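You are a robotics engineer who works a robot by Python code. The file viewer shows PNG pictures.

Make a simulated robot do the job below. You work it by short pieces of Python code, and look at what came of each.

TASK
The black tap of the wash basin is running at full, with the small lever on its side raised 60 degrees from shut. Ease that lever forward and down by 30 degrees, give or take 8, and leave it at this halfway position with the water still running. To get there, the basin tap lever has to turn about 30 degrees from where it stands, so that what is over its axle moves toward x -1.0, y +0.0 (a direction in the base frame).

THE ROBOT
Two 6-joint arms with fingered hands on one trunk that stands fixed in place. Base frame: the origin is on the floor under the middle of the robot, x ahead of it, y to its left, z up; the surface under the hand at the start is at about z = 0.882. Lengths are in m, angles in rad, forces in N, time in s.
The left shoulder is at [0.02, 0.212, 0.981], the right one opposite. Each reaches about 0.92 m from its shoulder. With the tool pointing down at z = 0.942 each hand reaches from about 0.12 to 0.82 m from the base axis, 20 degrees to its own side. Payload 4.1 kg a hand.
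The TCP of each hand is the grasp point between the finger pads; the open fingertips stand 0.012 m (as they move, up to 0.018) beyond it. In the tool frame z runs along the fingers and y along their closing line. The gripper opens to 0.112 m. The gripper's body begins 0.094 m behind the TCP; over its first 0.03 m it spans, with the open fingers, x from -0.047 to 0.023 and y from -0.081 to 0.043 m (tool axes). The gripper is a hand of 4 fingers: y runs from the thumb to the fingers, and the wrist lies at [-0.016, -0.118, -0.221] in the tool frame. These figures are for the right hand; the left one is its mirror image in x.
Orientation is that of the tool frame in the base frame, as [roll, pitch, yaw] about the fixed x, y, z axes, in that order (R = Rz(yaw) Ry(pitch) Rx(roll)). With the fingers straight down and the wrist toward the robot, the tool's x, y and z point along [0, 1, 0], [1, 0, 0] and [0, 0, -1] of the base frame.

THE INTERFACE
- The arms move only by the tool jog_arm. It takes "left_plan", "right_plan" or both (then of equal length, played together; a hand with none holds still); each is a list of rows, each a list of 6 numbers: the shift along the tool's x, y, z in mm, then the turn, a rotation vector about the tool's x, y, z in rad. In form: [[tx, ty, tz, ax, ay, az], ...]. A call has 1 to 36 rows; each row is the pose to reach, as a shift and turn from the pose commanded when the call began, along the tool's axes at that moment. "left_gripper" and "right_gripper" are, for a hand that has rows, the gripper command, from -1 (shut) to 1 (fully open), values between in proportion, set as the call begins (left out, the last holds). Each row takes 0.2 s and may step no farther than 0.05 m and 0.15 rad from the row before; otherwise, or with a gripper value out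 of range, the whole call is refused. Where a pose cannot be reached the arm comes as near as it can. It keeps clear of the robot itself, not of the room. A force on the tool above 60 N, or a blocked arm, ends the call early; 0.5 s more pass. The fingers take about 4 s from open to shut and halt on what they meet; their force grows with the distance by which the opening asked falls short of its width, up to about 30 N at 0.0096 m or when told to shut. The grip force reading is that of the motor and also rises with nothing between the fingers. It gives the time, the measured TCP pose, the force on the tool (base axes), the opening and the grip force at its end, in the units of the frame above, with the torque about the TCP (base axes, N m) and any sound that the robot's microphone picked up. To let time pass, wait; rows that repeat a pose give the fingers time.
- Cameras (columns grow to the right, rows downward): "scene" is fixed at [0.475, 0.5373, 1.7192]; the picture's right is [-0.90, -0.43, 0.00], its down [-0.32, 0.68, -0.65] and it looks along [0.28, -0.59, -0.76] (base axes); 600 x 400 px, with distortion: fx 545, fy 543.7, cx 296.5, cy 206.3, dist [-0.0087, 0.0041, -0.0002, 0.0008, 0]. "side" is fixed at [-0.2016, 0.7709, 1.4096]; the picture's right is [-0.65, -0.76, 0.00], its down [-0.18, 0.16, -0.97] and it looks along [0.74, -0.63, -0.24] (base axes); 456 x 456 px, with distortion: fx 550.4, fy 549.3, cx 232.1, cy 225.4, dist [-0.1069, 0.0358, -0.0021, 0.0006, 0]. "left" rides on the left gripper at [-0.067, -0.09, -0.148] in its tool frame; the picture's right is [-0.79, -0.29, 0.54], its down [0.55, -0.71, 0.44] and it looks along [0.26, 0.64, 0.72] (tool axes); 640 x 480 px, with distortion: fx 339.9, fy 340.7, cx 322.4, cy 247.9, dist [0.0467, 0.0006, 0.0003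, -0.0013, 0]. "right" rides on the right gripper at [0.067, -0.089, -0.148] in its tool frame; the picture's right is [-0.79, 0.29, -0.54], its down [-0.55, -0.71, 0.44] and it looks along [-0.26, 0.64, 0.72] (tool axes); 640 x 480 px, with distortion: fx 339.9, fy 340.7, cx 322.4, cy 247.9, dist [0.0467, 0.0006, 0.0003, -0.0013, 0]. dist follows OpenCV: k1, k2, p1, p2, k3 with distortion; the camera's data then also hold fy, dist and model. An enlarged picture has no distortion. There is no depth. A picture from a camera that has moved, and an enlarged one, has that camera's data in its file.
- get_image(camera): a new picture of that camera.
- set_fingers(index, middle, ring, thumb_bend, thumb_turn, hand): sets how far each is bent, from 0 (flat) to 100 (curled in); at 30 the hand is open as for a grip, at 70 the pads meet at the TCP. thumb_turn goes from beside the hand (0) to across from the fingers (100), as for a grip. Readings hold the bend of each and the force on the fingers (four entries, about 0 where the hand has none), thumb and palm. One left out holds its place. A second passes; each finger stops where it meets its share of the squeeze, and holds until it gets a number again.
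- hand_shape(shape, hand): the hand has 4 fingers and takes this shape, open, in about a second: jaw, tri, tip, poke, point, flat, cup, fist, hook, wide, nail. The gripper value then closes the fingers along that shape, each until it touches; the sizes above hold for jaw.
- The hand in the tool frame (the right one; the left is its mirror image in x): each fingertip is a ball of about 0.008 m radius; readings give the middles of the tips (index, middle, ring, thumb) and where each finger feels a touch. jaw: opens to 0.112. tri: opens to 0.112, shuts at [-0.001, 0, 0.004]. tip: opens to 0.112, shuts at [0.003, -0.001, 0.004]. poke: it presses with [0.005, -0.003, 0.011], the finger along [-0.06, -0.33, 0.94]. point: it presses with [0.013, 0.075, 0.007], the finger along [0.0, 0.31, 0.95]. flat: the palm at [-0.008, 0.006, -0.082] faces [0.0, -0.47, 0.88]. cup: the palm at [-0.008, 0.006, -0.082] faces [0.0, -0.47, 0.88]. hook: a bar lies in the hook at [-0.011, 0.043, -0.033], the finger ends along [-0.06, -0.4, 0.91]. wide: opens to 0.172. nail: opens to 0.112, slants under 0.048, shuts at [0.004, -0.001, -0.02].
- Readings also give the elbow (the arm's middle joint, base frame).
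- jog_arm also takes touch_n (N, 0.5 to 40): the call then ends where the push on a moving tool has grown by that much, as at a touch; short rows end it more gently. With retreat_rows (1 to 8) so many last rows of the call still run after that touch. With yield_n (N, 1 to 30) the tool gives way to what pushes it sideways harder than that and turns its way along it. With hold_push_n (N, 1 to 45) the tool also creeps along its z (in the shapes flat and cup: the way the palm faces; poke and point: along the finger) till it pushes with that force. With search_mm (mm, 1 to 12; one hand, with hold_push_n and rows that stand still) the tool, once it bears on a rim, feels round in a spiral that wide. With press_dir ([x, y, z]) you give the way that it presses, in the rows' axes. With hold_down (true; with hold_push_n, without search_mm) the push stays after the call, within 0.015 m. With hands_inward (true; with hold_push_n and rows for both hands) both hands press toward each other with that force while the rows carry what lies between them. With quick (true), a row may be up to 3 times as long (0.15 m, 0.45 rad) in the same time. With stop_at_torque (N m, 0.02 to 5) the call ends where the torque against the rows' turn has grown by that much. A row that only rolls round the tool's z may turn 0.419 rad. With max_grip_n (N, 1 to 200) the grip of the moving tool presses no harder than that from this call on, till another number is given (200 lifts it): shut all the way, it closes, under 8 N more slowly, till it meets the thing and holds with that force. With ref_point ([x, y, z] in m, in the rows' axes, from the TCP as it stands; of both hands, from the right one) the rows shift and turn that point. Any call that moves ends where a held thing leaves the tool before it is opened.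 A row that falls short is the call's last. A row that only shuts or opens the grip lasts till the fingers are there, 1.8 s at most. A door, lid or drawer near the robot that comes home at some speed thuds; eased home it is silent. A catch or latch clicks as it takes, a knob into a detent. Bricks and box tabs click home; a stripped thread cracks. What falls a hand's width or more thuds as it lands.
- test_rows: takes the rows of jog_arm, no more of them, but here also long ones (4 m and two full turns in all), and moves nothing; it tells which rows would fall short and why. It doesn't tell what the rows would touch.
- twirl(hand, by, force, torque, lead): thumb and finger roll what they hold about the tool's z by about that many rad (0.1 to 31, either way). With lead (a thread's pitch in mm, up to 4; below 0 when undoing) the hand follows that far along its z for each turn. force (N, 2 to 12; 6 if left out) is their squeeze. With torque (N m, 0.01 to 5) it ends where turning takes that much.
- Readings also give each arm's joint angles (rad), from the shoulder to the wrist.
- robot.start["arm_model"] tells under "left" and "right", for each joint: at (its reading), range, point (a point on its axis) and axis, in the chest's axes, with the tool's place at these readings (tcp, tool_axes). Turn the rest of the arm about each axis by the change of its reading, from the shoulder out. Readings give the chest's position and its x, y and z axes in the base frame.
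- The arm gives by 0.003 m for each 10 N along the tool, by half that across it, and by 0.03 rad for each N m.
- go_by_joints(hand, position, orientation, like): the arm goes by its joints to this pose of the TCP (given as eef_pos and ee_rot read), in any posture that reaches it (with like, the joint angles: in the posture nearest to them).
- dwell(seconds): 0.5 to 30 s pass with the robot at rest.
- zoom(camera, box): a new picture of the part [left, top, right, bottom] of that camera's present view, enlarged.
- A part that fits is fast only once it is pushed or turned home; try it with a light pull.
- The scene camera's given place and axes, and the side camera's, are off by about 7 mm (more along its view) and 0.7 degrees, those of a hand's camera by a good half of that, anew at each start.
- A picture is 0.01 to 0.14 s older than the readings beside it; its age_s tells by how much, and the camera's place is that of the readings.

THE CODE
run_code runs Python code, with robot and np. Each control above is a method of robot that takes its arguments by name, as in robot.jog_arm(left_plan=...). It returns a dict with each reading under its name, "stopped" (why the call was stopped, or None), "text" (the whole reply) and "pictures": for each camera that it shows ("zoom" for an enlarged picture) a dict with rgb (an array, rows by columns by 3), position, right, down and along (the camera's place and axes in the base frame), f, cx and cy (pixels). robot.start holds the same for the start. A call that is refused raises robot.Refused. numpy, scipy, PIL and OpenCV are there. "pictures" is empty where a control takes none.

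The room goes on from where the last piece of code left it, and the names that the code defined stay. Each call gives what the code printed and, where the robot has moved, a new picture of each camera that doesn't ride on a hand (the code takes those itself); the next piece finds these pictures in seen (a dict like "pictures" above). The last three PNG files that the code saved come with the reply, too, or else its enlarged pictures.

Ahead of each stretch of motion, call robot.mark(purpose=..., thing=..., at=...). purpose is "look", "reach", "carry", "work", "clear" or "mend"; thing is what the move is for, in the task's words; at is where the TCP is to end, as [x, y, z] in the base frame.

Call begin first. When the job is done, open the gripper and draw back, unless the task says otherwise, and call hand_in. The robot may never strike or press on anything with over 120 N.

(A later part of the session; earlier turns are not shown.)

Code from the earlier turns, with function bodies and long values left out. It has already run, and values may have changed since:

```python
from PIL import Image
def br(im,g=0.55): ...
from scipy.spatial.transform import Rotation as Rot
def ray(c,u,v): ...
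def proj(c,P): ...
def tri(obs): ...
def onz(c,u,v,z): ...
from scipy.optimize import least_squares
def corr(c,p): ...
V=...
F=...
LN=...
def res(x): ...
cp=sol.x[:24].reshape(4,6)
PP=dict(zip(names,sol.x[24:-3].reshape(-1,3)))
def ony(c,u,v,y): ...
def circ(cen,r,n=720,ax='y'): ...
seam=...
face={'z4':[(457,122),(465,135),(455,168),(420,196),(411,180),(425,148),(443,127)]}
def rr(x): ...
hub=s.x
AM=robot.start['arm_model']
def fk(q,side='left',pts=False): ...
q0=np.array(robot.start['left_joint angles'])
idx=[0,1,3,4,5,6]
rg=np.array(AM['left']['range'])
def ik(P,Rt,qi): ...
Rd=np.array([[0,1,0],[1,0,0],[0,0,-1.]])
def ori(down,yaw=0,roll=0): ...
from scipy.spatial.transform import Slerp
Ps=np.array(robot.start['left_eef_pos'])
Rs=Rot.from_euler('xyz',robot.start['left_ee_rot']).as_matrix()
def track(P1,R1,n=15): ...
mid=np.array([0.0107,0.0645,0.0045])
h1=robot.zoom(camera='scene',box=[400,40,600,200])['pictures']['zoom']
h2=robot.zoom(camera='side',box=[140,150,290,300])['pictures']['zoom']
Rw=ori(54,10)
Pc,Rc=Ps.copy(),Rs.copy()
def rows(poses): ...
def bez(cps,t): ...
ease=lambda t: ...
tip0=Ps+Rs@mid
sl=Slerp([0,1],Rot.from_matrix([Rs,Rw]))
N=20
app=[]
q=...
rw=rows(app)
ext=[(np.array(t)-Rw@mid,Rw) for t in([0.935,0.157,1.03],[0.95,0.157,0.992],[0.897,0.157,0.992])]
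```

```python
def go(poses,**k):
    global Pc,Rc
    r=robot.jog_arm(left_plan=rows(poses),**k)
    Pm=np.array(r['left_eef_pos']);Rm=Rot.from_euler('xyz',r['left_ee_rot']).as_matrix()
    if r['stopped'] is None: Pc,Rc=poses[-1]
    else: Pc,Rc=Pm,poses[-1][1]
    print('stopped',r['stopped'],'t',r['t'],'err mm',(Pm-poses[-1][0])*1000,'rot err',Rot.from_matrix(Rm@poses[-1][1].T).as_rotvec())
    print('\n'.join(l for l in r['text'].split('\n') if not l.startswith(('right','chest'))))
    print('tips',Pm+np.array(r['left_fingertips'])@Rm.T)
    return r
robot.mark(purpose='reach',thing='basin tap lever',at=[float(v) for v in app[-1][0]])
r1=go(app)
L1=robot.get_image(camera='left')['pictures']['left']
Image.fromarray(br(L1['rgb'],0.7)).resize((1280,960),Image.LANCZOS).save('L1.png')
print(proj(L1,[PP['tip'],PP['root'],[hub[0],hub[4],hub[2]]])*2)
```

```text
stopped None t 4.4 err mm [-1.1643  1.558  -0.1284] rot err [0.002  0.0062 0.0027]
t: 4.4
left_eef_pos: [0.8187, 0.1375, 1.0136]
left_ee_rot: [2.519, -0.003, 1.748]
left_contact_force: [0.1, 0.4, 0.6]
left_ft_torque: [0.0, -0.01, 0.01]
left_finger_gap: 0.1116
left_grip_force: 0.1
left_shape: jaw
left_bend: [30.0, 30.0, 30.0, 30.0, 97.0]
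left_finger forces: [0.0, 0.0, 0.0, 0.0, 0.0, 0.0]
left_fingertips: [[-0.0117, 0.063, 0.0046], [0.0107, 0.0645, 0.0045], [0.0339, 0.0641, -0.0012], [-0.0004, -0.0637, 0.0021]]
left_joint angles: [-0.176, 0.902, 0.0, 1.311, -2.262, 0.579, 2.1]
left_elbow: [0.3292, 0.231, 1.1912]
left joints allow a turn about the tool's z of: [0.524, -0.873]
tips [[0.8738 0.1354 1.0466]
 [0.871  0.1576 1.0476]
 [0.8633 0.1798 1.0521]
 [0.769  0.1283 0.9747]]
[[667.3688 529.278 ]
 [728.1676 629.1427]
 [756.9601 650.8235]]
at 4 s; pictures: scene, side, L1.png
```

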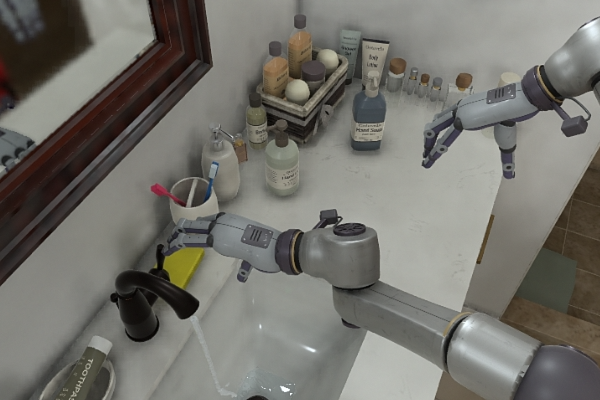

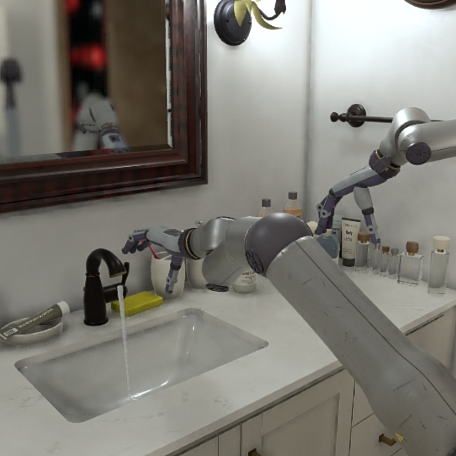

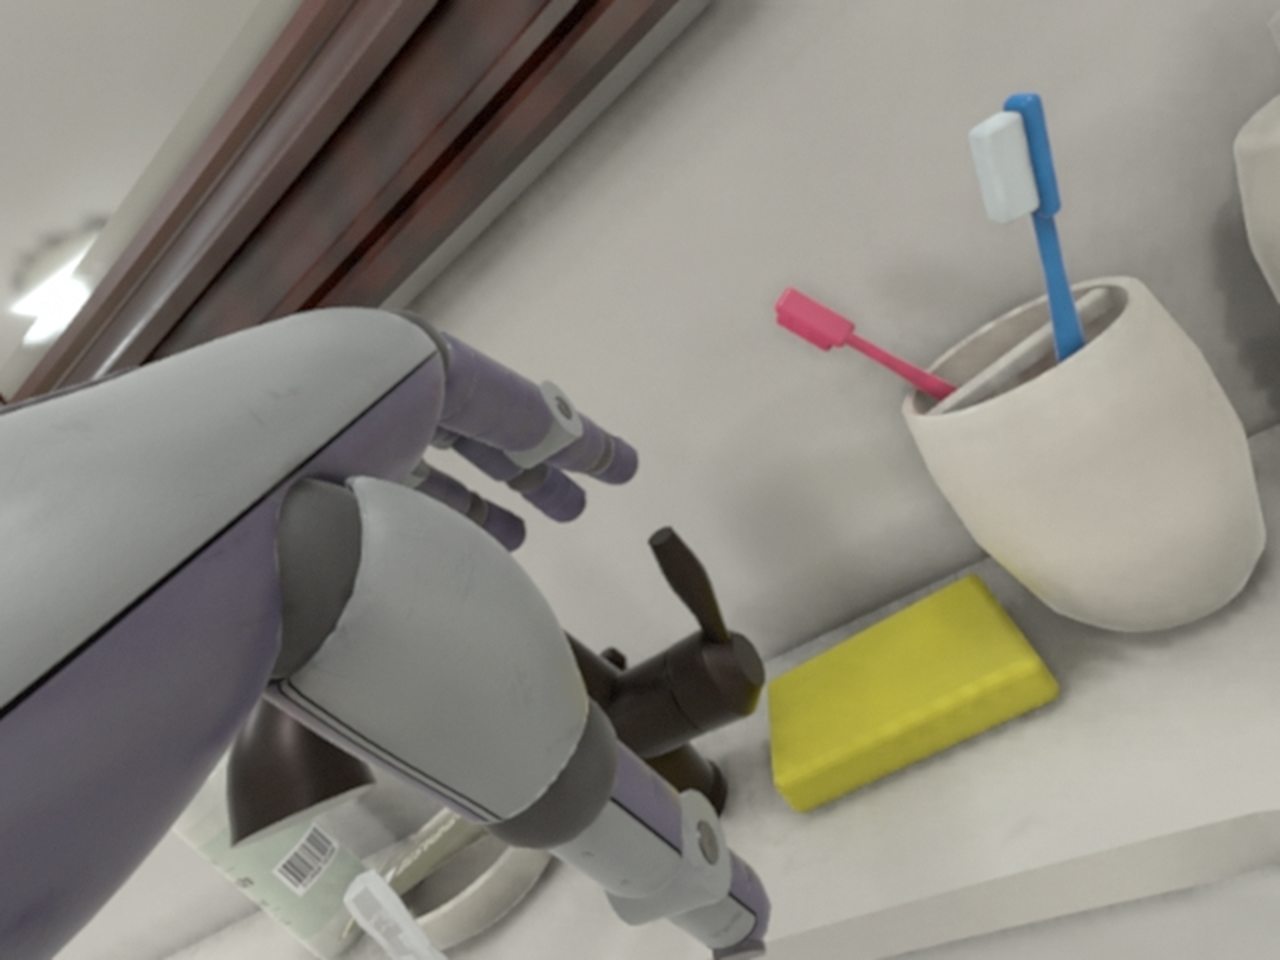

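```python
a1=robot.zoom(camera='left',box=[230,205,430,385])['pictures']['zoom']
a2=robot.zoom(camera='scene',box=[120,220,225,290])['pictures']['zoom']
a3=robot.zoom(camera='side',box=[90,222,175,307])['pictures']['zoom']
from PIL import ImageDraw
def tipsw(r):
    Pm=np.array(r['left_eef_pos']);Rm=Rot.from_euler('xyz',r['left_ee_rot']).as_matrix()
    return Pm+np.array(r['left_fingertips'])@Rm.T
def show(c,name,pts=None,g=0.6,s=2):
    h,w=c['rgb'].shape[:2]
    im=Image.fromarray(br(c['rgb'],g)).resize((s*w,s*h),Image.LANCZOS);d=ImageDraw.Draw(im)
    if pts is not None:
        for u,v in (proj(c,pts)+.5)*s-.5: d.ellipse([u-2,v-2,u+2,v+2],fill=(0,255,0))
        print(name,np.round(proj(c,pts)*s).tolist() if len(pts)<12 else '')
    im.save(name+'.png')
pts=np.vstack([tipsw(r1)[:3],PP['tip'],PP['root'],[hub[0],hub[4],hub[2]]])
show(a1,'a1',pts);show(corr(a2,cp[0]),'a2',pts);show(corr(a3,cp[1]),'a3',pts)
```

```text
a1 [[550.0, 130.0], [407.0, 222.0], [239.0, 305.0], [659.0, 320.0], [823.0, 587.0], [900.0, 644.0]]
a2 [[704.0, 114.0], [629.0, 230.0], [578.0, 348.0], [465.0, 302.0], [456.0, 553.0], [492.0, 588.0]]
a3 [[554.0, 284.0], [472.0, 301.0], [399.0, 308.0], [400.0, 434.0], [356.0, 665.0], [377.0, 724.0]]
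at 4 s; pictures: a1.png, a2.png, a3.png
```

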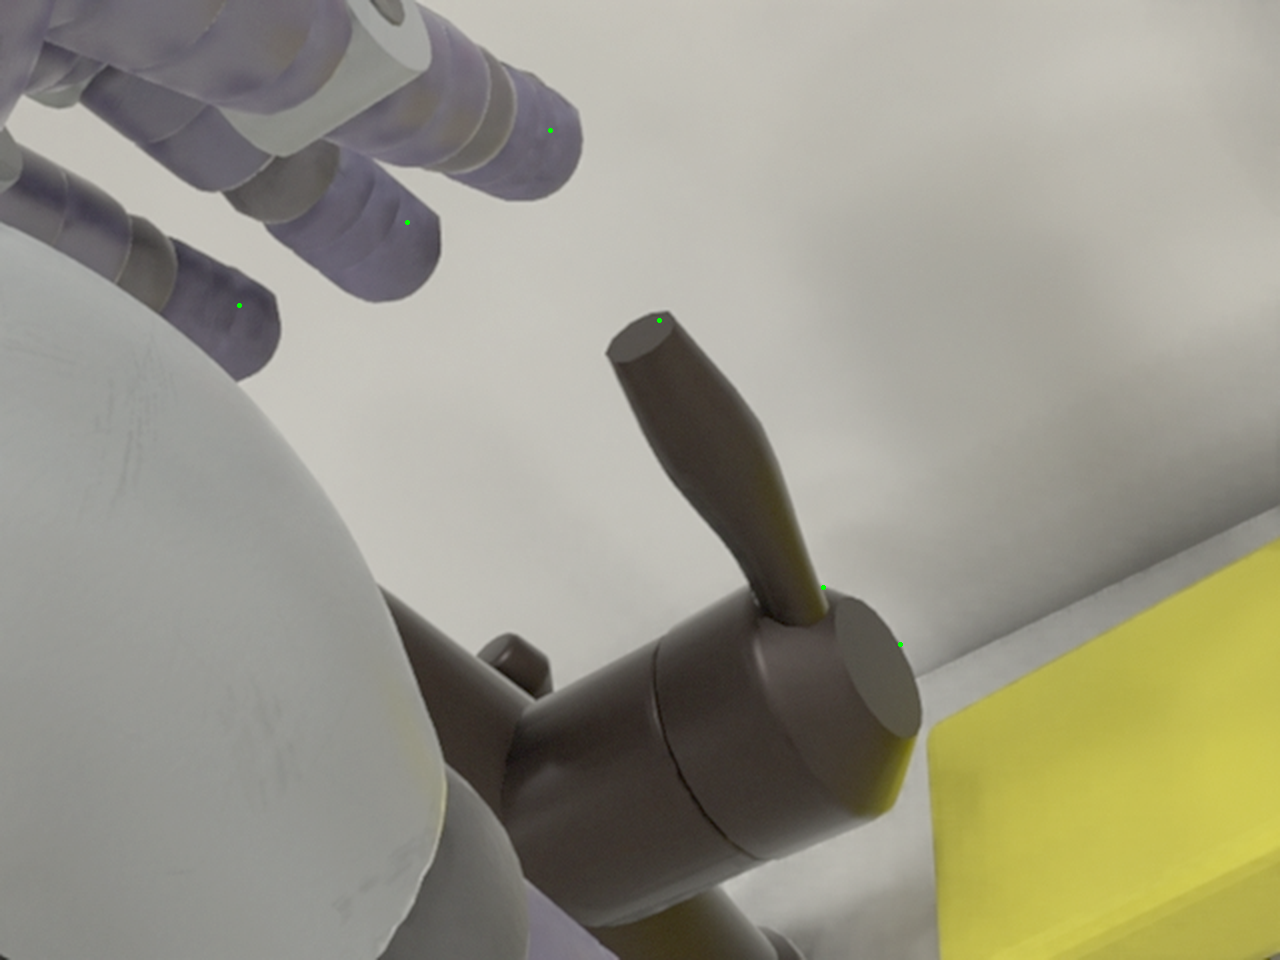

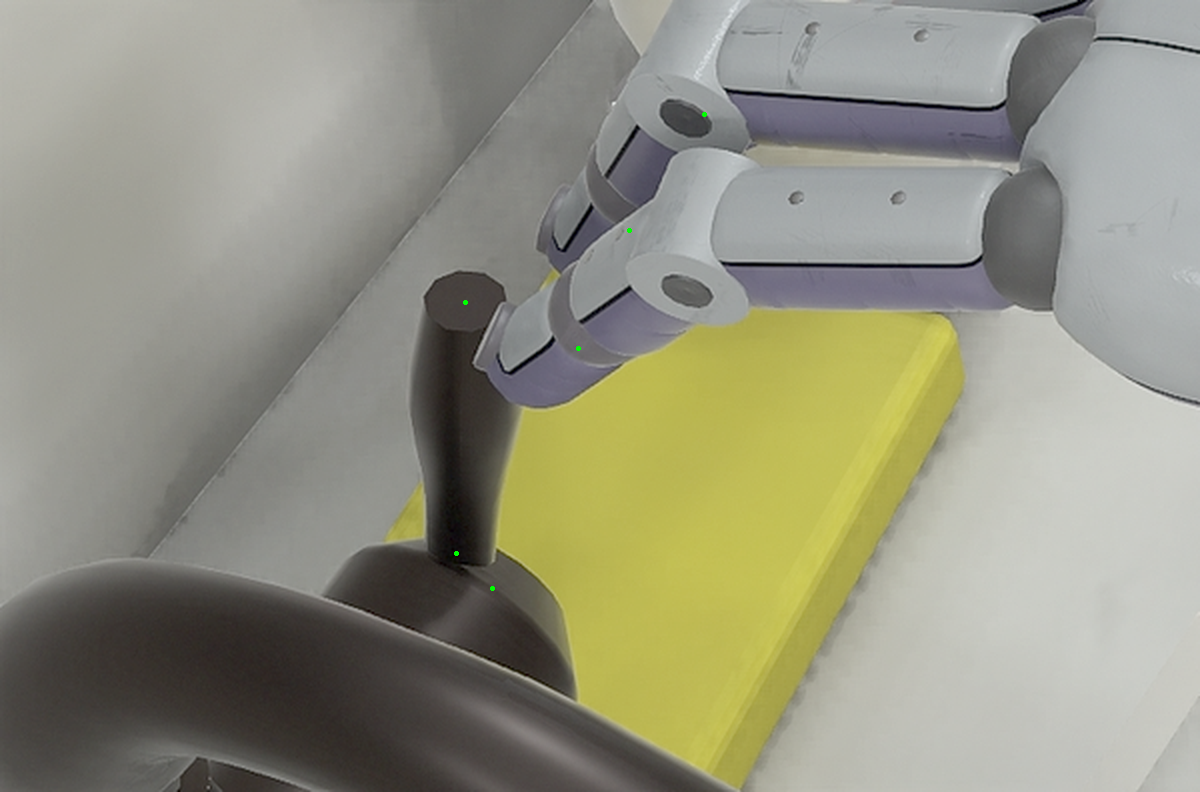

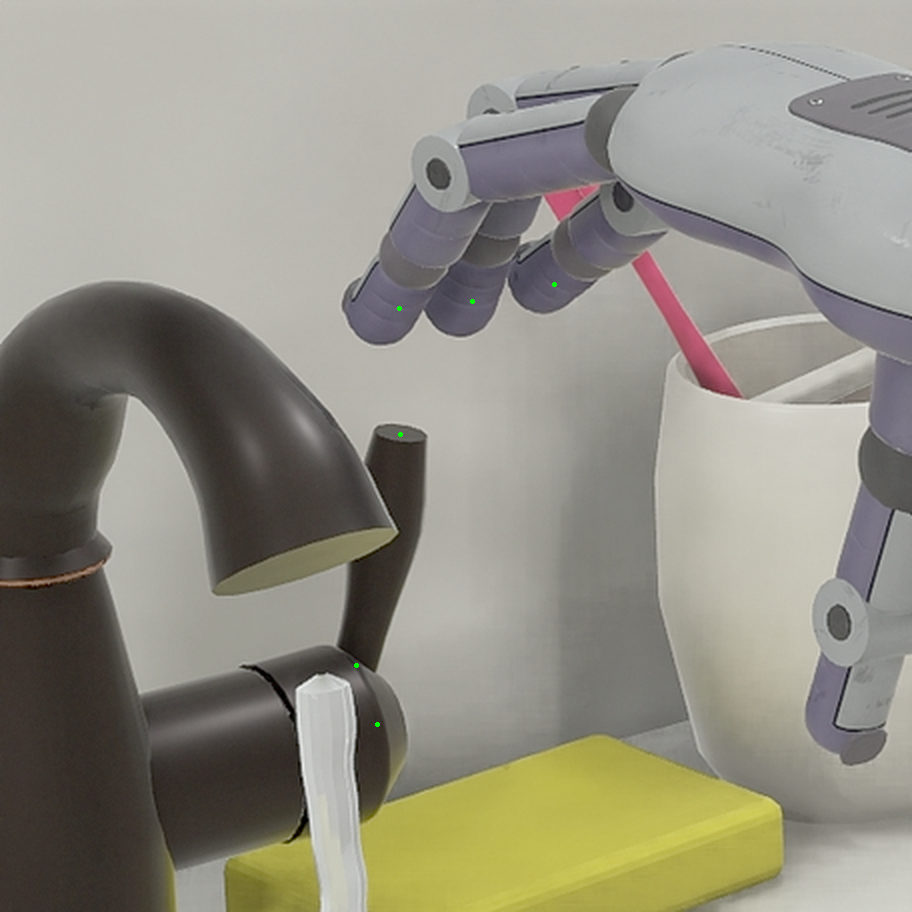

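```python
def corr(c,p):   # correction in the camera's own axes
    c=dict(c);A=np.array([c['right'],c['down'],c['along']]).T
    c['position']=np.array(c['position'])+A@p[:3]
    B=A@Rot.from_rotvec(p[3:]).as_matrix()
    c['right'],c['down'],c['along']=B.T
    return c
V.update({'a1':(a1,2),'L1':(L1,2),'a2':(a2,0),'a3':(a3,1)})
F['tip']+=[('a1',320.3,168.3,2)]
F['root']+=[('a1',396,302,5)]
F['face']=[('a1',439,333.3,2),('z4',438,158,1.5)]
F['sp1']+=[('L1',392.5,392.5,1.5)];F['sp2']+=[('L1',486.5,290,1.5)];F['sp3']+=[('L1',517.5,330,1.5)]
F['pink']+=[('L1',393,149,2.5)];F['blue']+=[('L1',511,49,2.5)]
T1=tipsw(r1)
KN=[('a1',T1[0],262,71.5,4),('a1',T1[1],192,122.5,4),('a1',T1[2],114,165,4),('a2',T1[2],265,181,5),('a2',T1[1],292.5,120,7),('a3',T1[0],271.5,141.5,3),('a3',T1[1],229,152,3),('a3',T1[2],189.5,155.5,3)]
LN['sink']=[o for o in LN['sink'] if o!=('z3',640,243)]
names=list(F)
P0=np.array([tri([(V[k][0],u,v) for k,u,v,s in F[n]])[0] for n in names])
def res2(x):
    cp=x[:24].reshape(4,6)
    return np.r_[res(x),np.ravel([(proj(corr(V[k][0],cp[V[k][1]]),p)[0]-[u,v])/s for k,p,u,v,s in KN])]
sol=least_squares(res2,np.r_[np.zeros(24),P0.ravel(),0.99,0.84,0],loss='soft_l1',x_scale=0.01)
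cp=sol.x[:24].reshape(4,6);print(cp);PP=dict(zip(names,sol.x[24:-3].reshape(-1,3)))
for n in names:print(n,PP[n])
print(sol.x[-3:]);print(np.round(res2(sol.x),1))
C={k:corr(c,cp[i]) for k,(c,i) in V.items()}
d=PP['tip']-PP['face'];print('tip radius',np.hypot(d[0],d[2]),'angle fwd',np.degrees(np.arctan2(-d[0],d[2])))
```

```text
[[-0.0011 -0.0023  0.0035 -0.0008 -0.0019 -0.0004]
 [ 0.0004 -0.0001  0.0005  0.0005 -0.0023  0.0001]
 [ 0.0021 -0.0024 -0.0006  0.0001  0.0031  0.0071]
 [-0.0009  0.0001 -0.003   0.0019  0.001  -0.0032]]
tip [0.9037 0.1543 1.0089]
root [0.9098 0.1648 0.9553]
sp1 [0.882  0.1718 0.8996]
sp2 [0.9571 0.0732 0.901 ]
sp3 [0.8955 0.0652 0.8996]
pink [0.9602 0.0724 1.0492]
blue [ 0.8913 -0.0085  1.0625]
spout [0.791  0.2398 1.0278]
mirror [ 0.963  -0.1366  1.1559]
face [0.8846 0.148  0.9553]
[ 0.9957  0.8345 -0.0059]
[-0.2 -0.5  0.7 -0.1 -0.2 -0.   0.1 -0.   0.1  0.1 -0.3  0.   0.7 -0.8
 -0.2  0.   0.6  1.4 -0.3  0.  -1.   0.4  0.2 -0.6 -0.5  0.6  0.3 -0.4
  0.3 -0.1  0.   0.3 -0.1 -0.1 -0.1 -0.1  0.2 -0.1 -0.4 -0.8  1.   0.2
 -0.3 -0.6  0.2  0.4  0.1  0.5 -1.8 -0.1  0.3  0.5  0.3  0.3 -0.5  0.1
  0.4 -0.3  0.3 -0.9  0.1 -0.3 -0.2  0.6  0.   0.   0.5 -1.1  0.3  0.6
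  0.2  0.5 -0.1  0.8  0.5 -0.1 -0.2 -0.   0.  -0.9 -0.1  0.3 -0.3  0.1
 -0.1 -0.1 -0.3 -0.7  0.2 -0.  -0.1  0.2 -0.   0.5 -0.1  0.5  0.5 -0.1
  0.1 -0.5 -0.4  0.1  0.7 -0.3 -0.3  0.4  0.3  0.1  0.  -0.3 -0.2 -0.3
  0.2 -0.2 -2.6 -0.7 -0.4  0.8  0.   2.3  0.3  0.4  0.9  0.1 -0.4 -1.2
 -0.5  1.4 -0.8  0.7 -0.4 -1.1  0.4 -0.6 -0.3  0.4 -0.3]
tip radius 0.056876997529406705 angle fwd -19.559589022706557
at 4 s; pictures: none, as the robot has not moved
```

```python
seam['a1']=[(330.5,319),(327,342),(333,372),(352,406),(380,430)]
seam['a3']=[(122,332.5),(135,340),(147,357),(146,419)]
face['a1']=[(424,298),(417.5,315),(428,349),(452,369),(461,352),(452,322),(437,303)]
s=least_squares(rr,[0.911,0.19,0.94,0.02,0.16,0.012],x_scale=0.001,diff_step=1e-4)
hub=s.x;print(hub,np.round(s.fun,1))
d=PP['tip']-hub[:3];RT=np.hypot(d[0],d[2]);TH0=np.arctan2(-d[0],d[2]);print('tip radius',RT,'angle fwd',np.degrees(TH0))
ax=np.array([hub[0],0,hub[2]])
def rotl(P,deg): return Rot.from_euler('y',-deg,degrees=True).apply(np.array(P)-ax)+ax
dep=(PP['tip']-C['a1']['position'])@C['a1']['along'];print('tip dia',38*dep/a1['f'],'bulge',55*dep*1.04/a1['f'])
# lever surface samples
lv=PP['tip']-PP['root'];u_=lv/np.linalg.norm(lv);e1=np.cross(u_,[0,1,0]);e1/=np.linalg.norm(e1);e2=np.cross(u_,e1)
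S=np.array([PP['root']+lv*t+np.interp(t,[0,.2,.6,1],[.0055,.006,.0085,.0058])*(np.cos(a)*e1+np.sin(a)*e2) for t in np.linspace(0,1,30) for a in np.linspace(0,2*np.pi,24,endpoint=False)])
def gap(tp,deg,Rt=Rw):
    Q=rotl(S,deg);g=[]
    for f,dr in zip(np.array(r1['left_fingertips'])[:3],([0,.3,.95],[0,0,1],[0,0,1])):
        c=np.array(tp)+Rt@(f-mid);dv=-Rt@np.array(dr);t=np.clip((Q-c)@dv,0,0.04)
        g.append(np.linalg.norm(Q-c-np.outer(t,dv),axis=1).min()-0.0085)
    return np.array(g)
from scipy.optimize import brentq
for z in (0.997,0.992,0.987):
    print(z,[(dg,round(brentq(lambda x:gap([x,0.1545,z],dg).min(),rotl(PP['tip'],dg)[0]+.01,0.97),4)) for dg in (0,10,20,25,30,35)])
```

```text
[0.9094 0.1894 0.9397 0.0202 0.1601 0.012 ] [0.2 1.1 1.7 1.  1.9 2.6 3.2 3.3 0.5 0.6 0.2 0.4 0.3 0.2 2.7 2.8 3.2 2.
 2.1 0.3 0.8 0.5 0.2 0.6 0.3 2.4 1.1 2.1 2.3 0.6 0.4 2.4 4.  0.  2.4 0.7
 0.7]
tip radius 0.06943159043565848 angle fwd 4.759764530741627
tip dia 0.011083956207250938 bulge 0.016684270922493517
0.997 [(0, 0.9286), (10, 0.9157), (20, 0.9018), (25, 0.8952), (30, 0.8889), (35, 0.8819)]
0.992 [(0, 0.932), (10, 0.9191), (20, 0.9052), (25, 0.899), (30, 0.8935), (35, 0.8872)]
0.987 [(0, 0.9354), (10, 0.9226), (20, 0.9087), (25, 0.9024), (30, 0.8974), (35, 0.8923)]
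at 4 s; pictures: none, as the robot has not moved
```

```python
off=(Pc+Rc@mid)-T1[1];print('offset',off)
N=9;pl=[]
for i in range(1,N+1):
    tp=bez([T1[1],[0.922,0.155,1.045],[0.942,0.1545,1.025],[0.942,0.1545,0.992]],ease(i/N))
    print(tp,gap(tp,0));pl.append((tp+off-Rw@mid,Rw))
assert min(gap(p+Rw@mid-off,0).min() for p,_ in pl)>0.006
robot.mark(purpose='reach',thing='basin tap lever',at=[float(v) for v in pl[-1][0]])
r2=go(pl)
def look(r,tag,deg=0):
    b1=corr(robot.zoom(camera='left',box=[230,185,430,365])['pictures']['zoom'],cp[2])
    b2=corr(robot.zoom(camera='scene',box=[120,220,225,290])['pictures']['zoom'],cp[0])
    b3=corr(robot.zoom(camera='side',box=[90,222,175,307])['pictures']['zoom'],cp[1])
    pts=np.vstack([tipsw(r)[:3],rotl(PP['tip'],deg),rotl(PP['root'],deg),[hub[0],hub[4],hub[2]]])
    for i,b in enumerate((b1,b2,b3)):show(b,tag+str(i+1),pts)
    return b1,b2,b3
B=look(r2,'b')
```

```text
offset [ 0.001  -0.0016  0.0004]
[0.8761 0.1574 1.0473] [0.0378 0.036  0.0482]
[0.8888 0.1567 1.0458] [0.0327 0.0296 0.0407]
[0.9046 0.156  1.0421] [0.028  0.0237 0.0328]
[0.9194 0.1553 1.0356] [0.0259 0.0192 0.0269]
[0.9308 0.1549 1.0262] [0.0259 0.0185 0.0232]
[0.9378 0.1546 1.015 ] [0.0233 0.0177 0.0211]
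[0.941  0.1545 1.0039] [0.0196 0.014  0.0173]
[0.9419 0.1545 0.9953] [0.0168 0.0099 0.0137]
[0.942  0.1545 0.992 ] [0.0159 0.0081 0.0122]
stopped None t 6.5 err mm [-0.4722  1.1893 -0.1394] rot err [-0.0037 -0.002   0.0007]
t: 6.5
left_eef_pos: [0.8904, 0.134, 0.958]
left_ee_rot: [2.512, 0.004, 1.746]
left_contact_force: [-0.5, 0.0, -0.2]
left_ft_torque: [0.04, -0.01, 0.02]
left_finger_gap: 0.1116
left_grip_force: 0.1
left_shape: jaw
left_bend: [30.0, 30.0, 30.0, 30.0, 97.0]
left_finger forces: [0.0, 0.0, 0.0, 0.0, 0.1, 0.0]
left_fingertips: [[-0.0117, 0.063, 0.0046], [0.0107, 0.0645, 0.0045], [0.0339, 0.0641, -0.0012], [-0.0004, -0.0637, 0.0021]]
left_joint angles: [-0.148, 1.241, 0.0, 0.784, -2.033, 0.456, 1.824]
left_elbow: [0.3788, 0.1896, 1.0782]
left joints allow a turn about the tool's z of: [0.349, -0.175]
tips [[0.9452 0.132  0.9914]
 [0.9425 0.1542 0.9923]
 [0.9348 0.1764 0.9966]
 [0.841  0.1247 0.9188]]
b1 [[524.0, 254.0], [382.0, 347.0], [215.0, 432.0], [162.0, 380.0], [426.0, 751.0], [537.0, 834.0]]
b2 [[342.0, 168.0], [267.0, 279.0], [213.0, 391.0], [464.0, 303.0], [458.0, 554.0], [497.0, 590.0]]
b3 [[398.0, 444.0], [318.0, 463.0], [247.0, 473.0], [400.0, 434.0], [357.0, 663.0], [379.0, 723.0]]
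at 7 s; pictures: scene, side, b1.png, b2.png, b3.png
```

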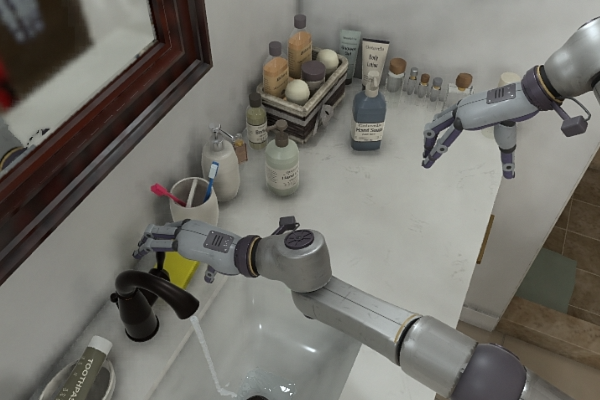

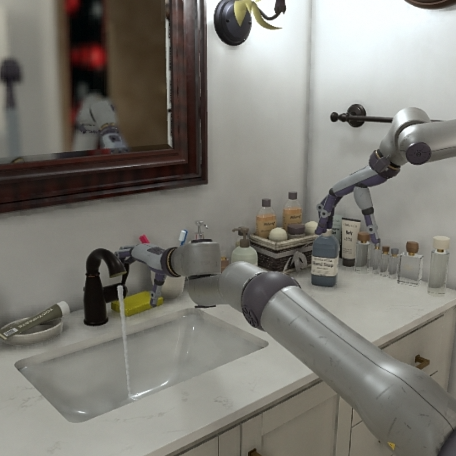

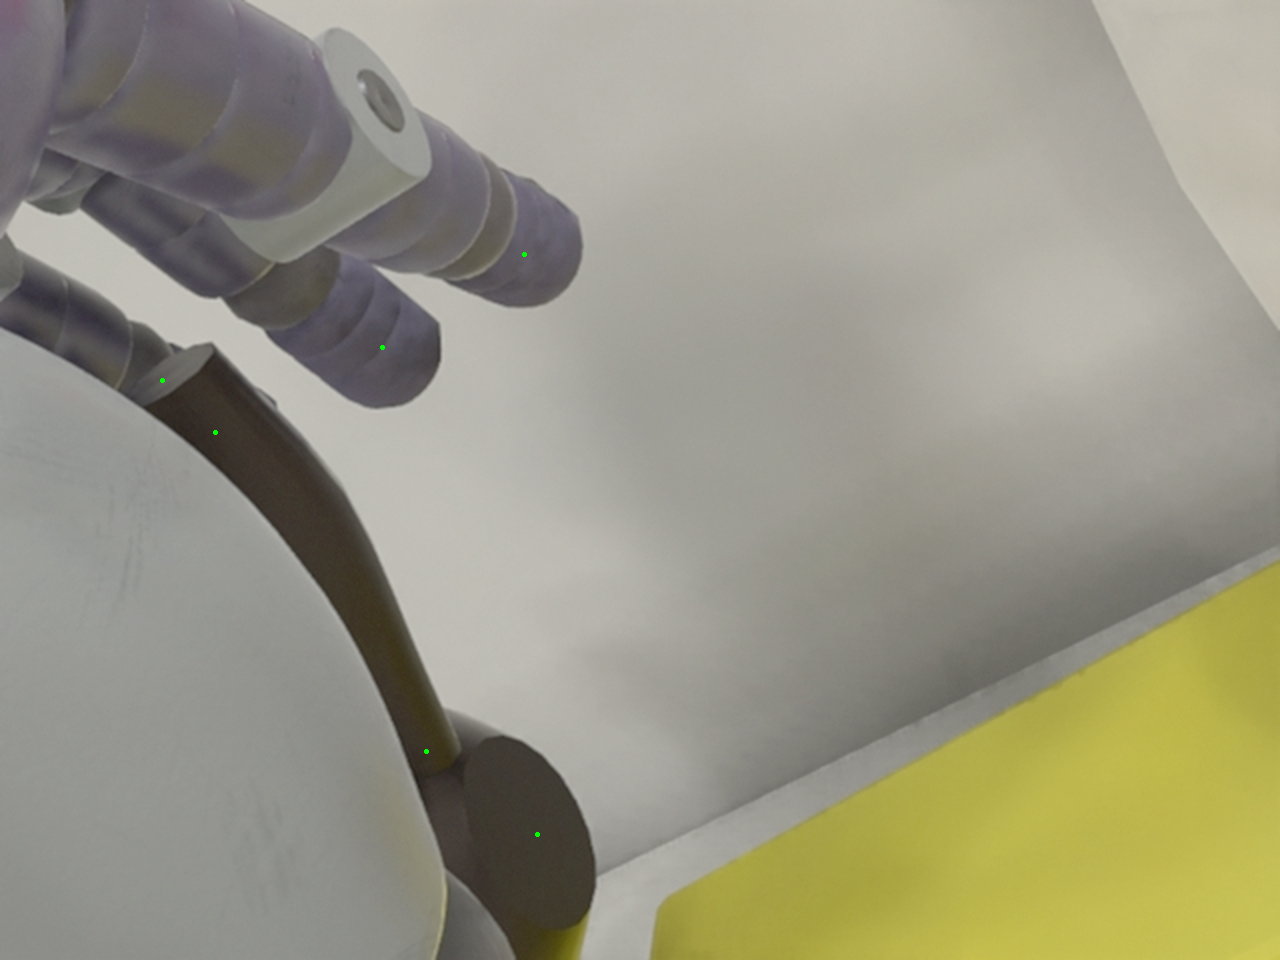

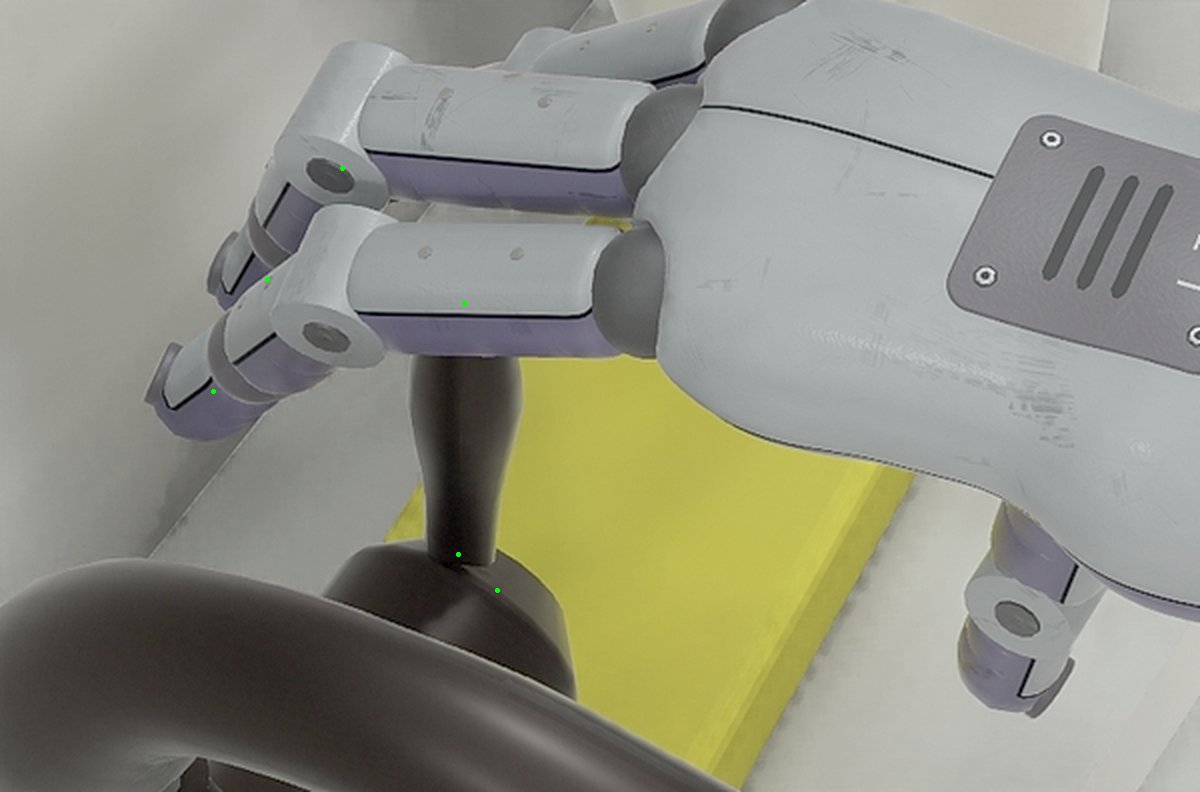

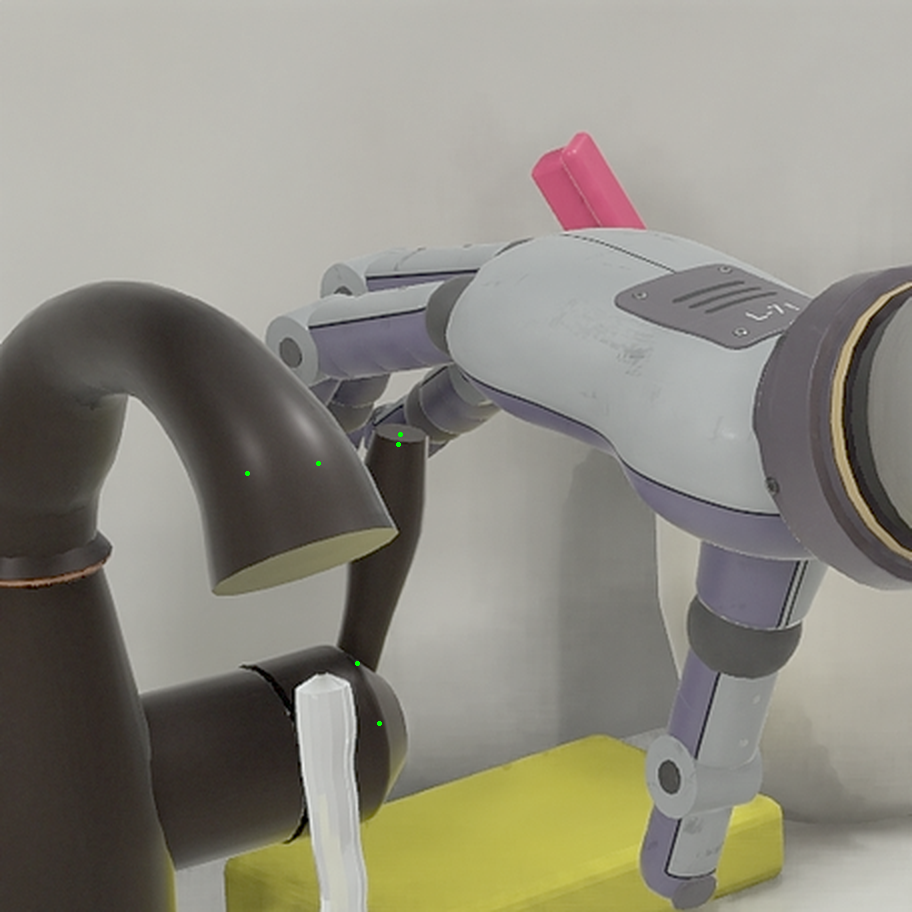

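```python
T2=tipsw(r2);N=12;pl=[]
a=Pc+Rw@mid;b=np.array([0.8945,0.1545,0.992])+np.array([0,-0.001,0])
for i in range(1,N+1):
    t=0.5*ease(i/N)+0.5*i/N
    pl.append((a+(b-a)*t-Rw@mid,Rw))
robot.mark(purpose='work',thing='basin tap lever',at=[float(v) for v in pl[-1][0]])
r3=go(pl,touch_n=18)
Cc=look(r3,'c',30)
```

```text
stopped None t 9.4 err mm [-0.7643 -0.942   1.2716] rot err [-0.0029 -0.0008  0.0007]
t: 9.4
left_eef_pos: [0.8416, 0.1325, 0.959]
left_ee_rot: [2.513, 0.003, 1.746]
left_contact_force: [2.9, -0.4, 0.2]
left_ft_torque: [0.03, 0.01, -0.02]
left_finger_gap: 0.1116
left_grip_force: 0.1
left_shape: jaw
left_bend: [30.0, 30.0, 30.0, 30.0, 97.0]
left_finger forces: [0.1, 2.0, 0.0, 0.0, 0.0, 0.1]
left_fingertips: [[-0.0117, 0.063, 0.0046], [0.0107, 0.0645, 0.0045], [0.0339, 0.0641, -0.0012], [-0.0004, -0.0637, 0.0021]]
left_touch: [-, [0.0125, 0.058, 0.0042], -, -]
left_joint angles: [-0.133, 1.031, 0.0, 1.213, -2.374, 0.576, 2.203]
left_elbow: [0.3566, 0.2263, 1.1444]
left joints allow a turn about the tool's z of: [0.349, -0.698]
tips [[0.8965 0.1304 0.9924]
 [0.8937 0.1527 0.9933]
 [0.886  0.1749 0.9976]
 [0.7922 0.1232 0.9198]]
c1 [[531.0, 244.0], [388.0, 337.0], [221.0, 422.0], [292.0, 407.0], [527.0, 579.0], [625.0, 609.0]]
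c2 [[620.0, 269.0], [548.0, 383.0], [499.0, 499.0], [676.0, 435.0], [504.0, 580.0], [497.0, 590.0]]
c3 [[513.0, 489.0], [433.0, 509.0], [361.0, 520.0], [481.0, 522.0], [375.0, 680.0], [379.0, 723.0]]
at 10 s; pictures: scene, side, c1.png, c2.png, c3.png
```

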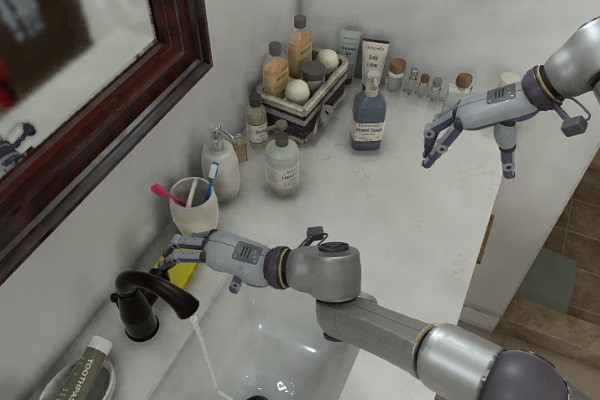

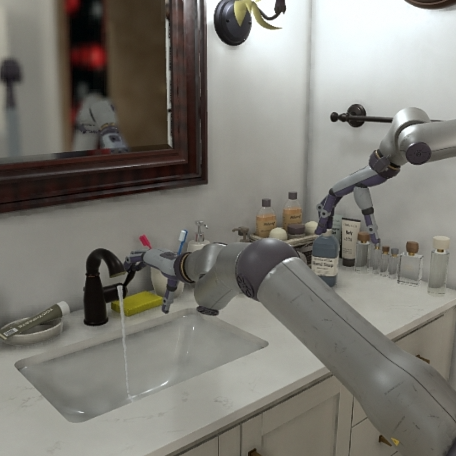

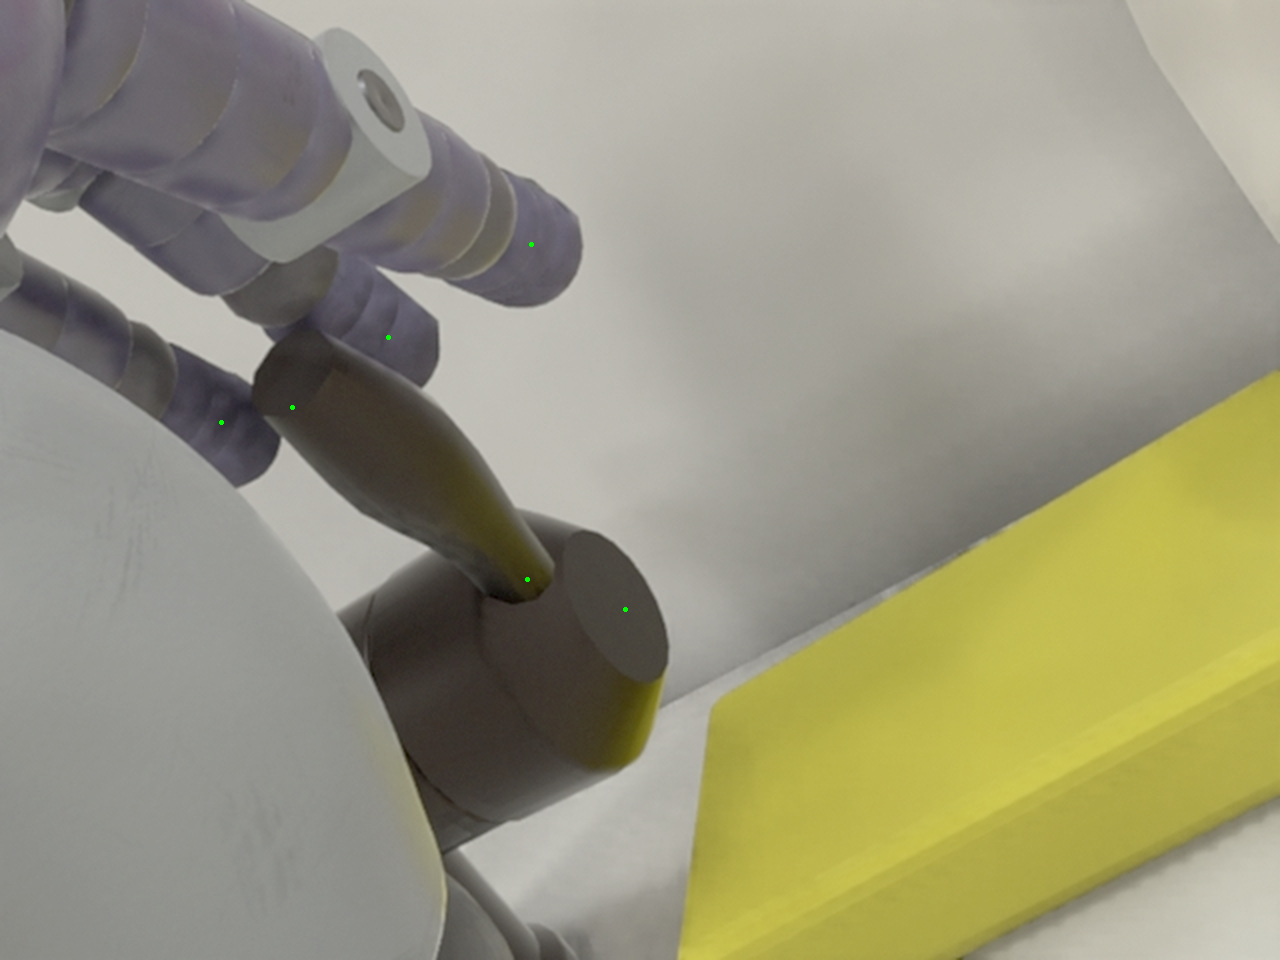

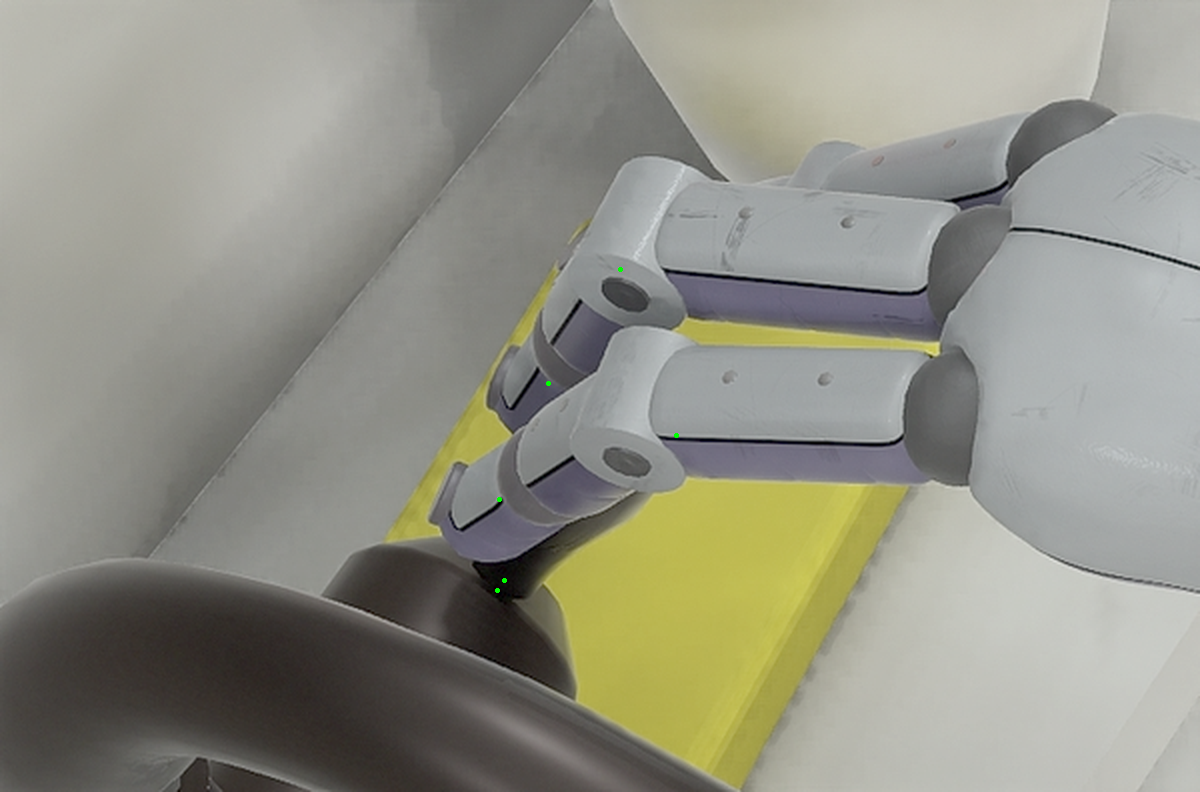

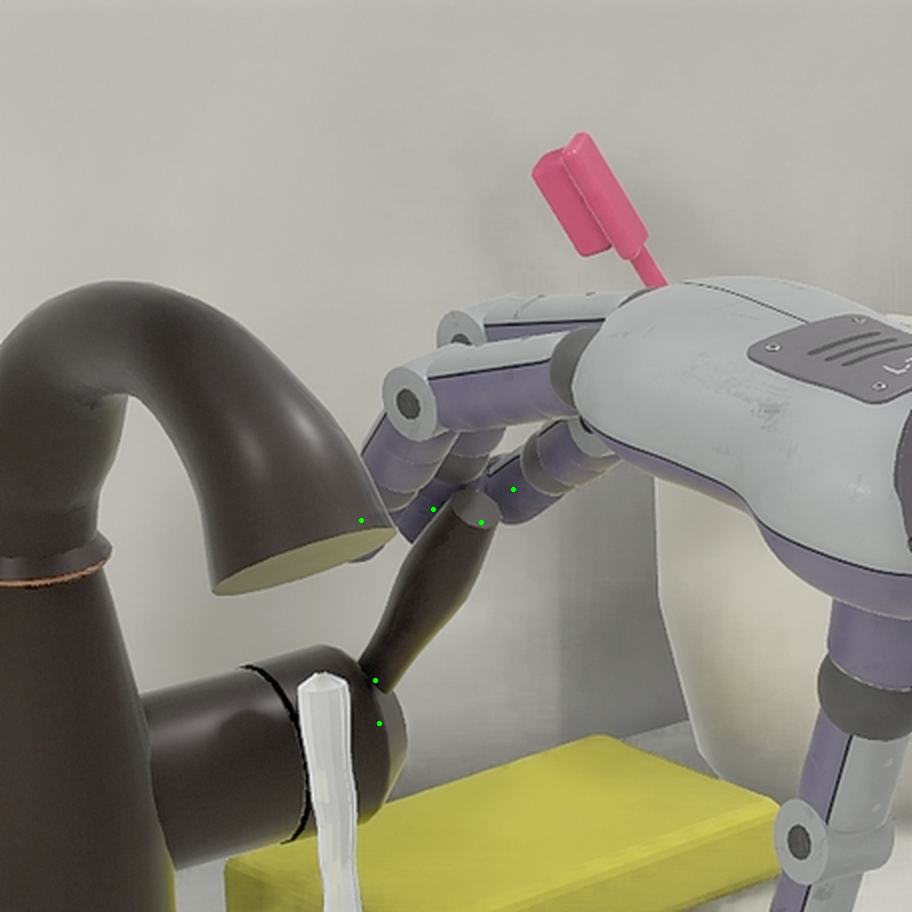

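```python
Pt,e=tri([(Cc[0],148,185),(Cc[2],238,254)]);print(Pt,e)
d=Pt-hub[:3];print('r',np.hypot(d[0],d[2]),'turn',np.degrees(np.arctan2(-d[0],d[2])-TH0),'by chord',np.degrees(2*np.arcsin(np.linalg.norm((Pt-PP['tip'])[[0,2]])/2/RT)))
for dg in (0,22,24,26,28,30,32):print(dg,proj(Cc[0],rotl(PP['tip'],dg))*2,proj(Cc[2],rotl(PP['tip'],dg))*2)
c4=corr(robot.zoom(camera='right',box=[190,0,290,75])['pictures']['zoom'],cp[3])
show(c4,'c4',np.array([rotl(PP['tip'],dg) for dg in (20,25,30,35)]))
```

```text
[0.8735 0.1532 0.9992] [np.float64(0.2), np.float64(0.2)]
r 0.06947790689755096 turn 26.388666498116063 by chord 26.397654402735668
0 [[327.3965 218.6408]] [[400.1811 433.5345]]
22 [[290.899  343.1462]] [[460.3354 491.5657]]
24 [[290.3814 358.1812]] [[465.5727 498.7714]]
26 [[290.3955 373.792 ]] [[470.7401 506.2665]]
28 [[290.9537 389.9611]] [[475.8305 514.042 ]]
30 [[292.0671 406.6684]] [[480.837  522.0881]]
32 [[293.7455 423.8914]] [[485.7525 530.3948]]
c4 [[629.0, -40.0], [591.0, -10.0], [552.0, 24.0], [513.0, 61.0]]
at 12 s; pictures: c4.png
```

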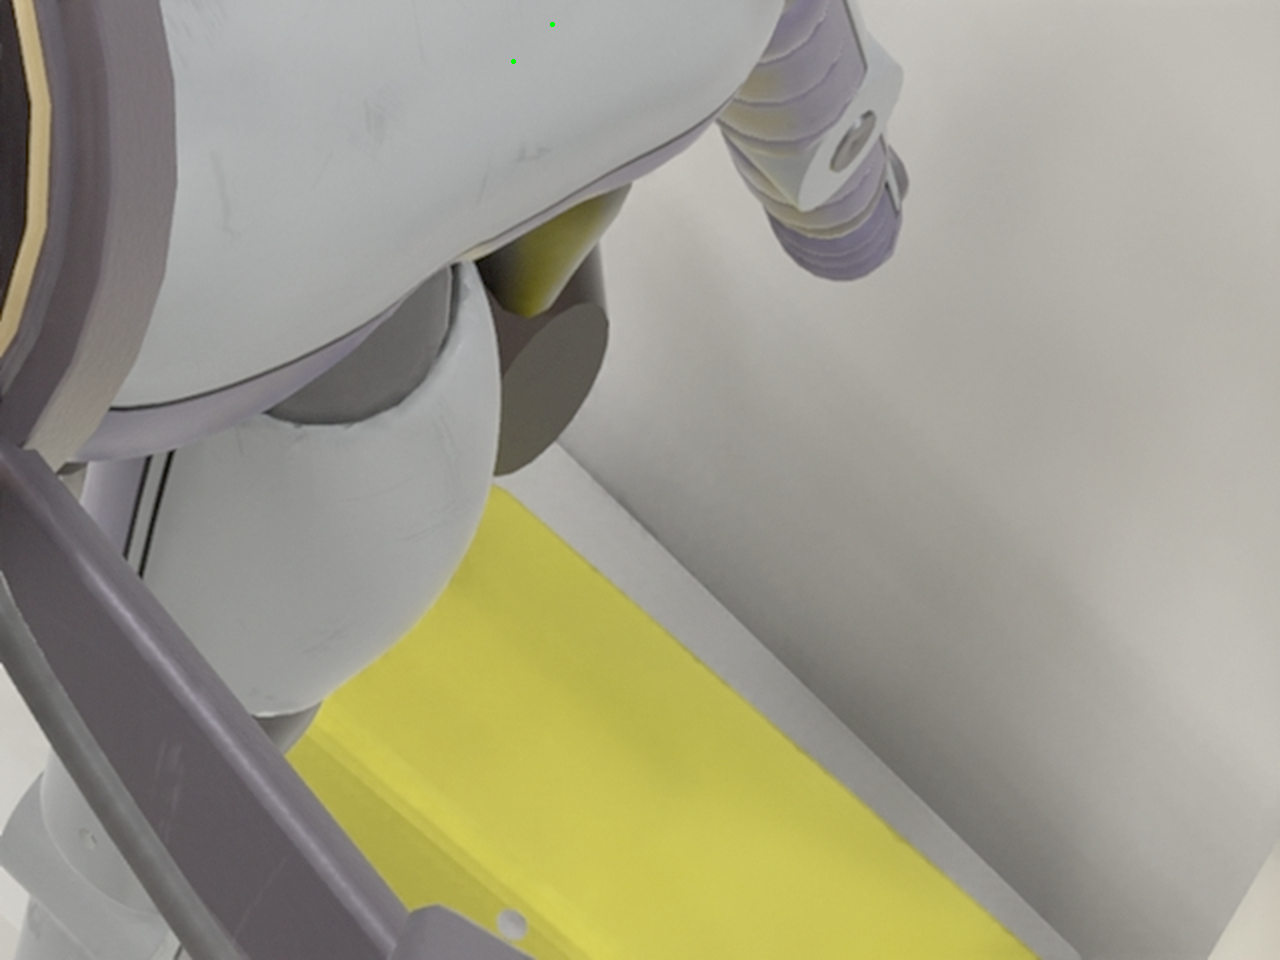

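```python
dv=0.0035*np.array([-np.cos(np.radians(33)),0,-np.sin(np.radians(33))])
pl=[(Pc+dv*t,Rw) for t in (0.5,1.0)]
robot.mark(purpose='work',thing='basin tap lever',at=[float(v) for v in pl[-1][0]])
r4=go(pl,touch_n=15)
D=look(r4,'d',30)
```

```text
stopped None t 12.5 err mm [-0.629   0.458   1.6778] rot err [-0.0037 -0.002   0.0017]
t: 12.5
left_eef_pos: [0.8388, 0.1339, 0.9575]
left_ee_rot: [2.512, 0.004, 1.747]
left_contact_force: [1.5, -0.3, 1.4]
left_ft_torque: [0.01, 0.01, -0.07]
left_finger_gap: 0.1117
left_grip_force: 0.1
left_shape: jaw
left_bend: [30.0, 30.0, 30.0, 30.0, 97.0]
left_finger forces: [0.1, 2.1, 0.0, 0.1, 0.0, 0.0]
left_fingertips: [[-0.0117, 0.063, 0.0046], [0.0107, 0.0645, 0.0045], [0.0339, 0.0641, -0.0012], [-0.0004, -0.0637, 0.0021]]
left_touch: [-, [0.0129, 0.0579, 0.0037], -, -]
left_joint angles: [-0.133, 1.026, 0.0, 1.229, -2.388, 0.585, 2.218]
left_elbow: [0.354, 0.2261, 1.1473]
left joints allow a turn about the tool's z of: [0.349, -0.873]
tips [[0.8936 0.1319 0.9909]
 [0.8908 0.1542 0.9918]
 [0.8831 0.1764 0.9961]
 [0.7894 0.1245 0.9183]]
d1 [[511.0, 261.0], [369.0, 354.0], [203.0, 439.0], [281.0, 398.0], [516.0, 571.0], [613.0, 600.0]]
d2 [[632.0, 289.0], [561.0, 404.0], [512.0, 520.0], [676.0, 435.0], [504.0, 580.0], [497.0, 590.0]]
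d3 [[514.0, 500.0], [434.0, 520.0], [362.0, 531.0], [481.0, 522.0], [375.0, 680.0], [379.0, 723.0]]
at 13 s; pictures: scene, side, d1.png, d2.png, d3.png
```

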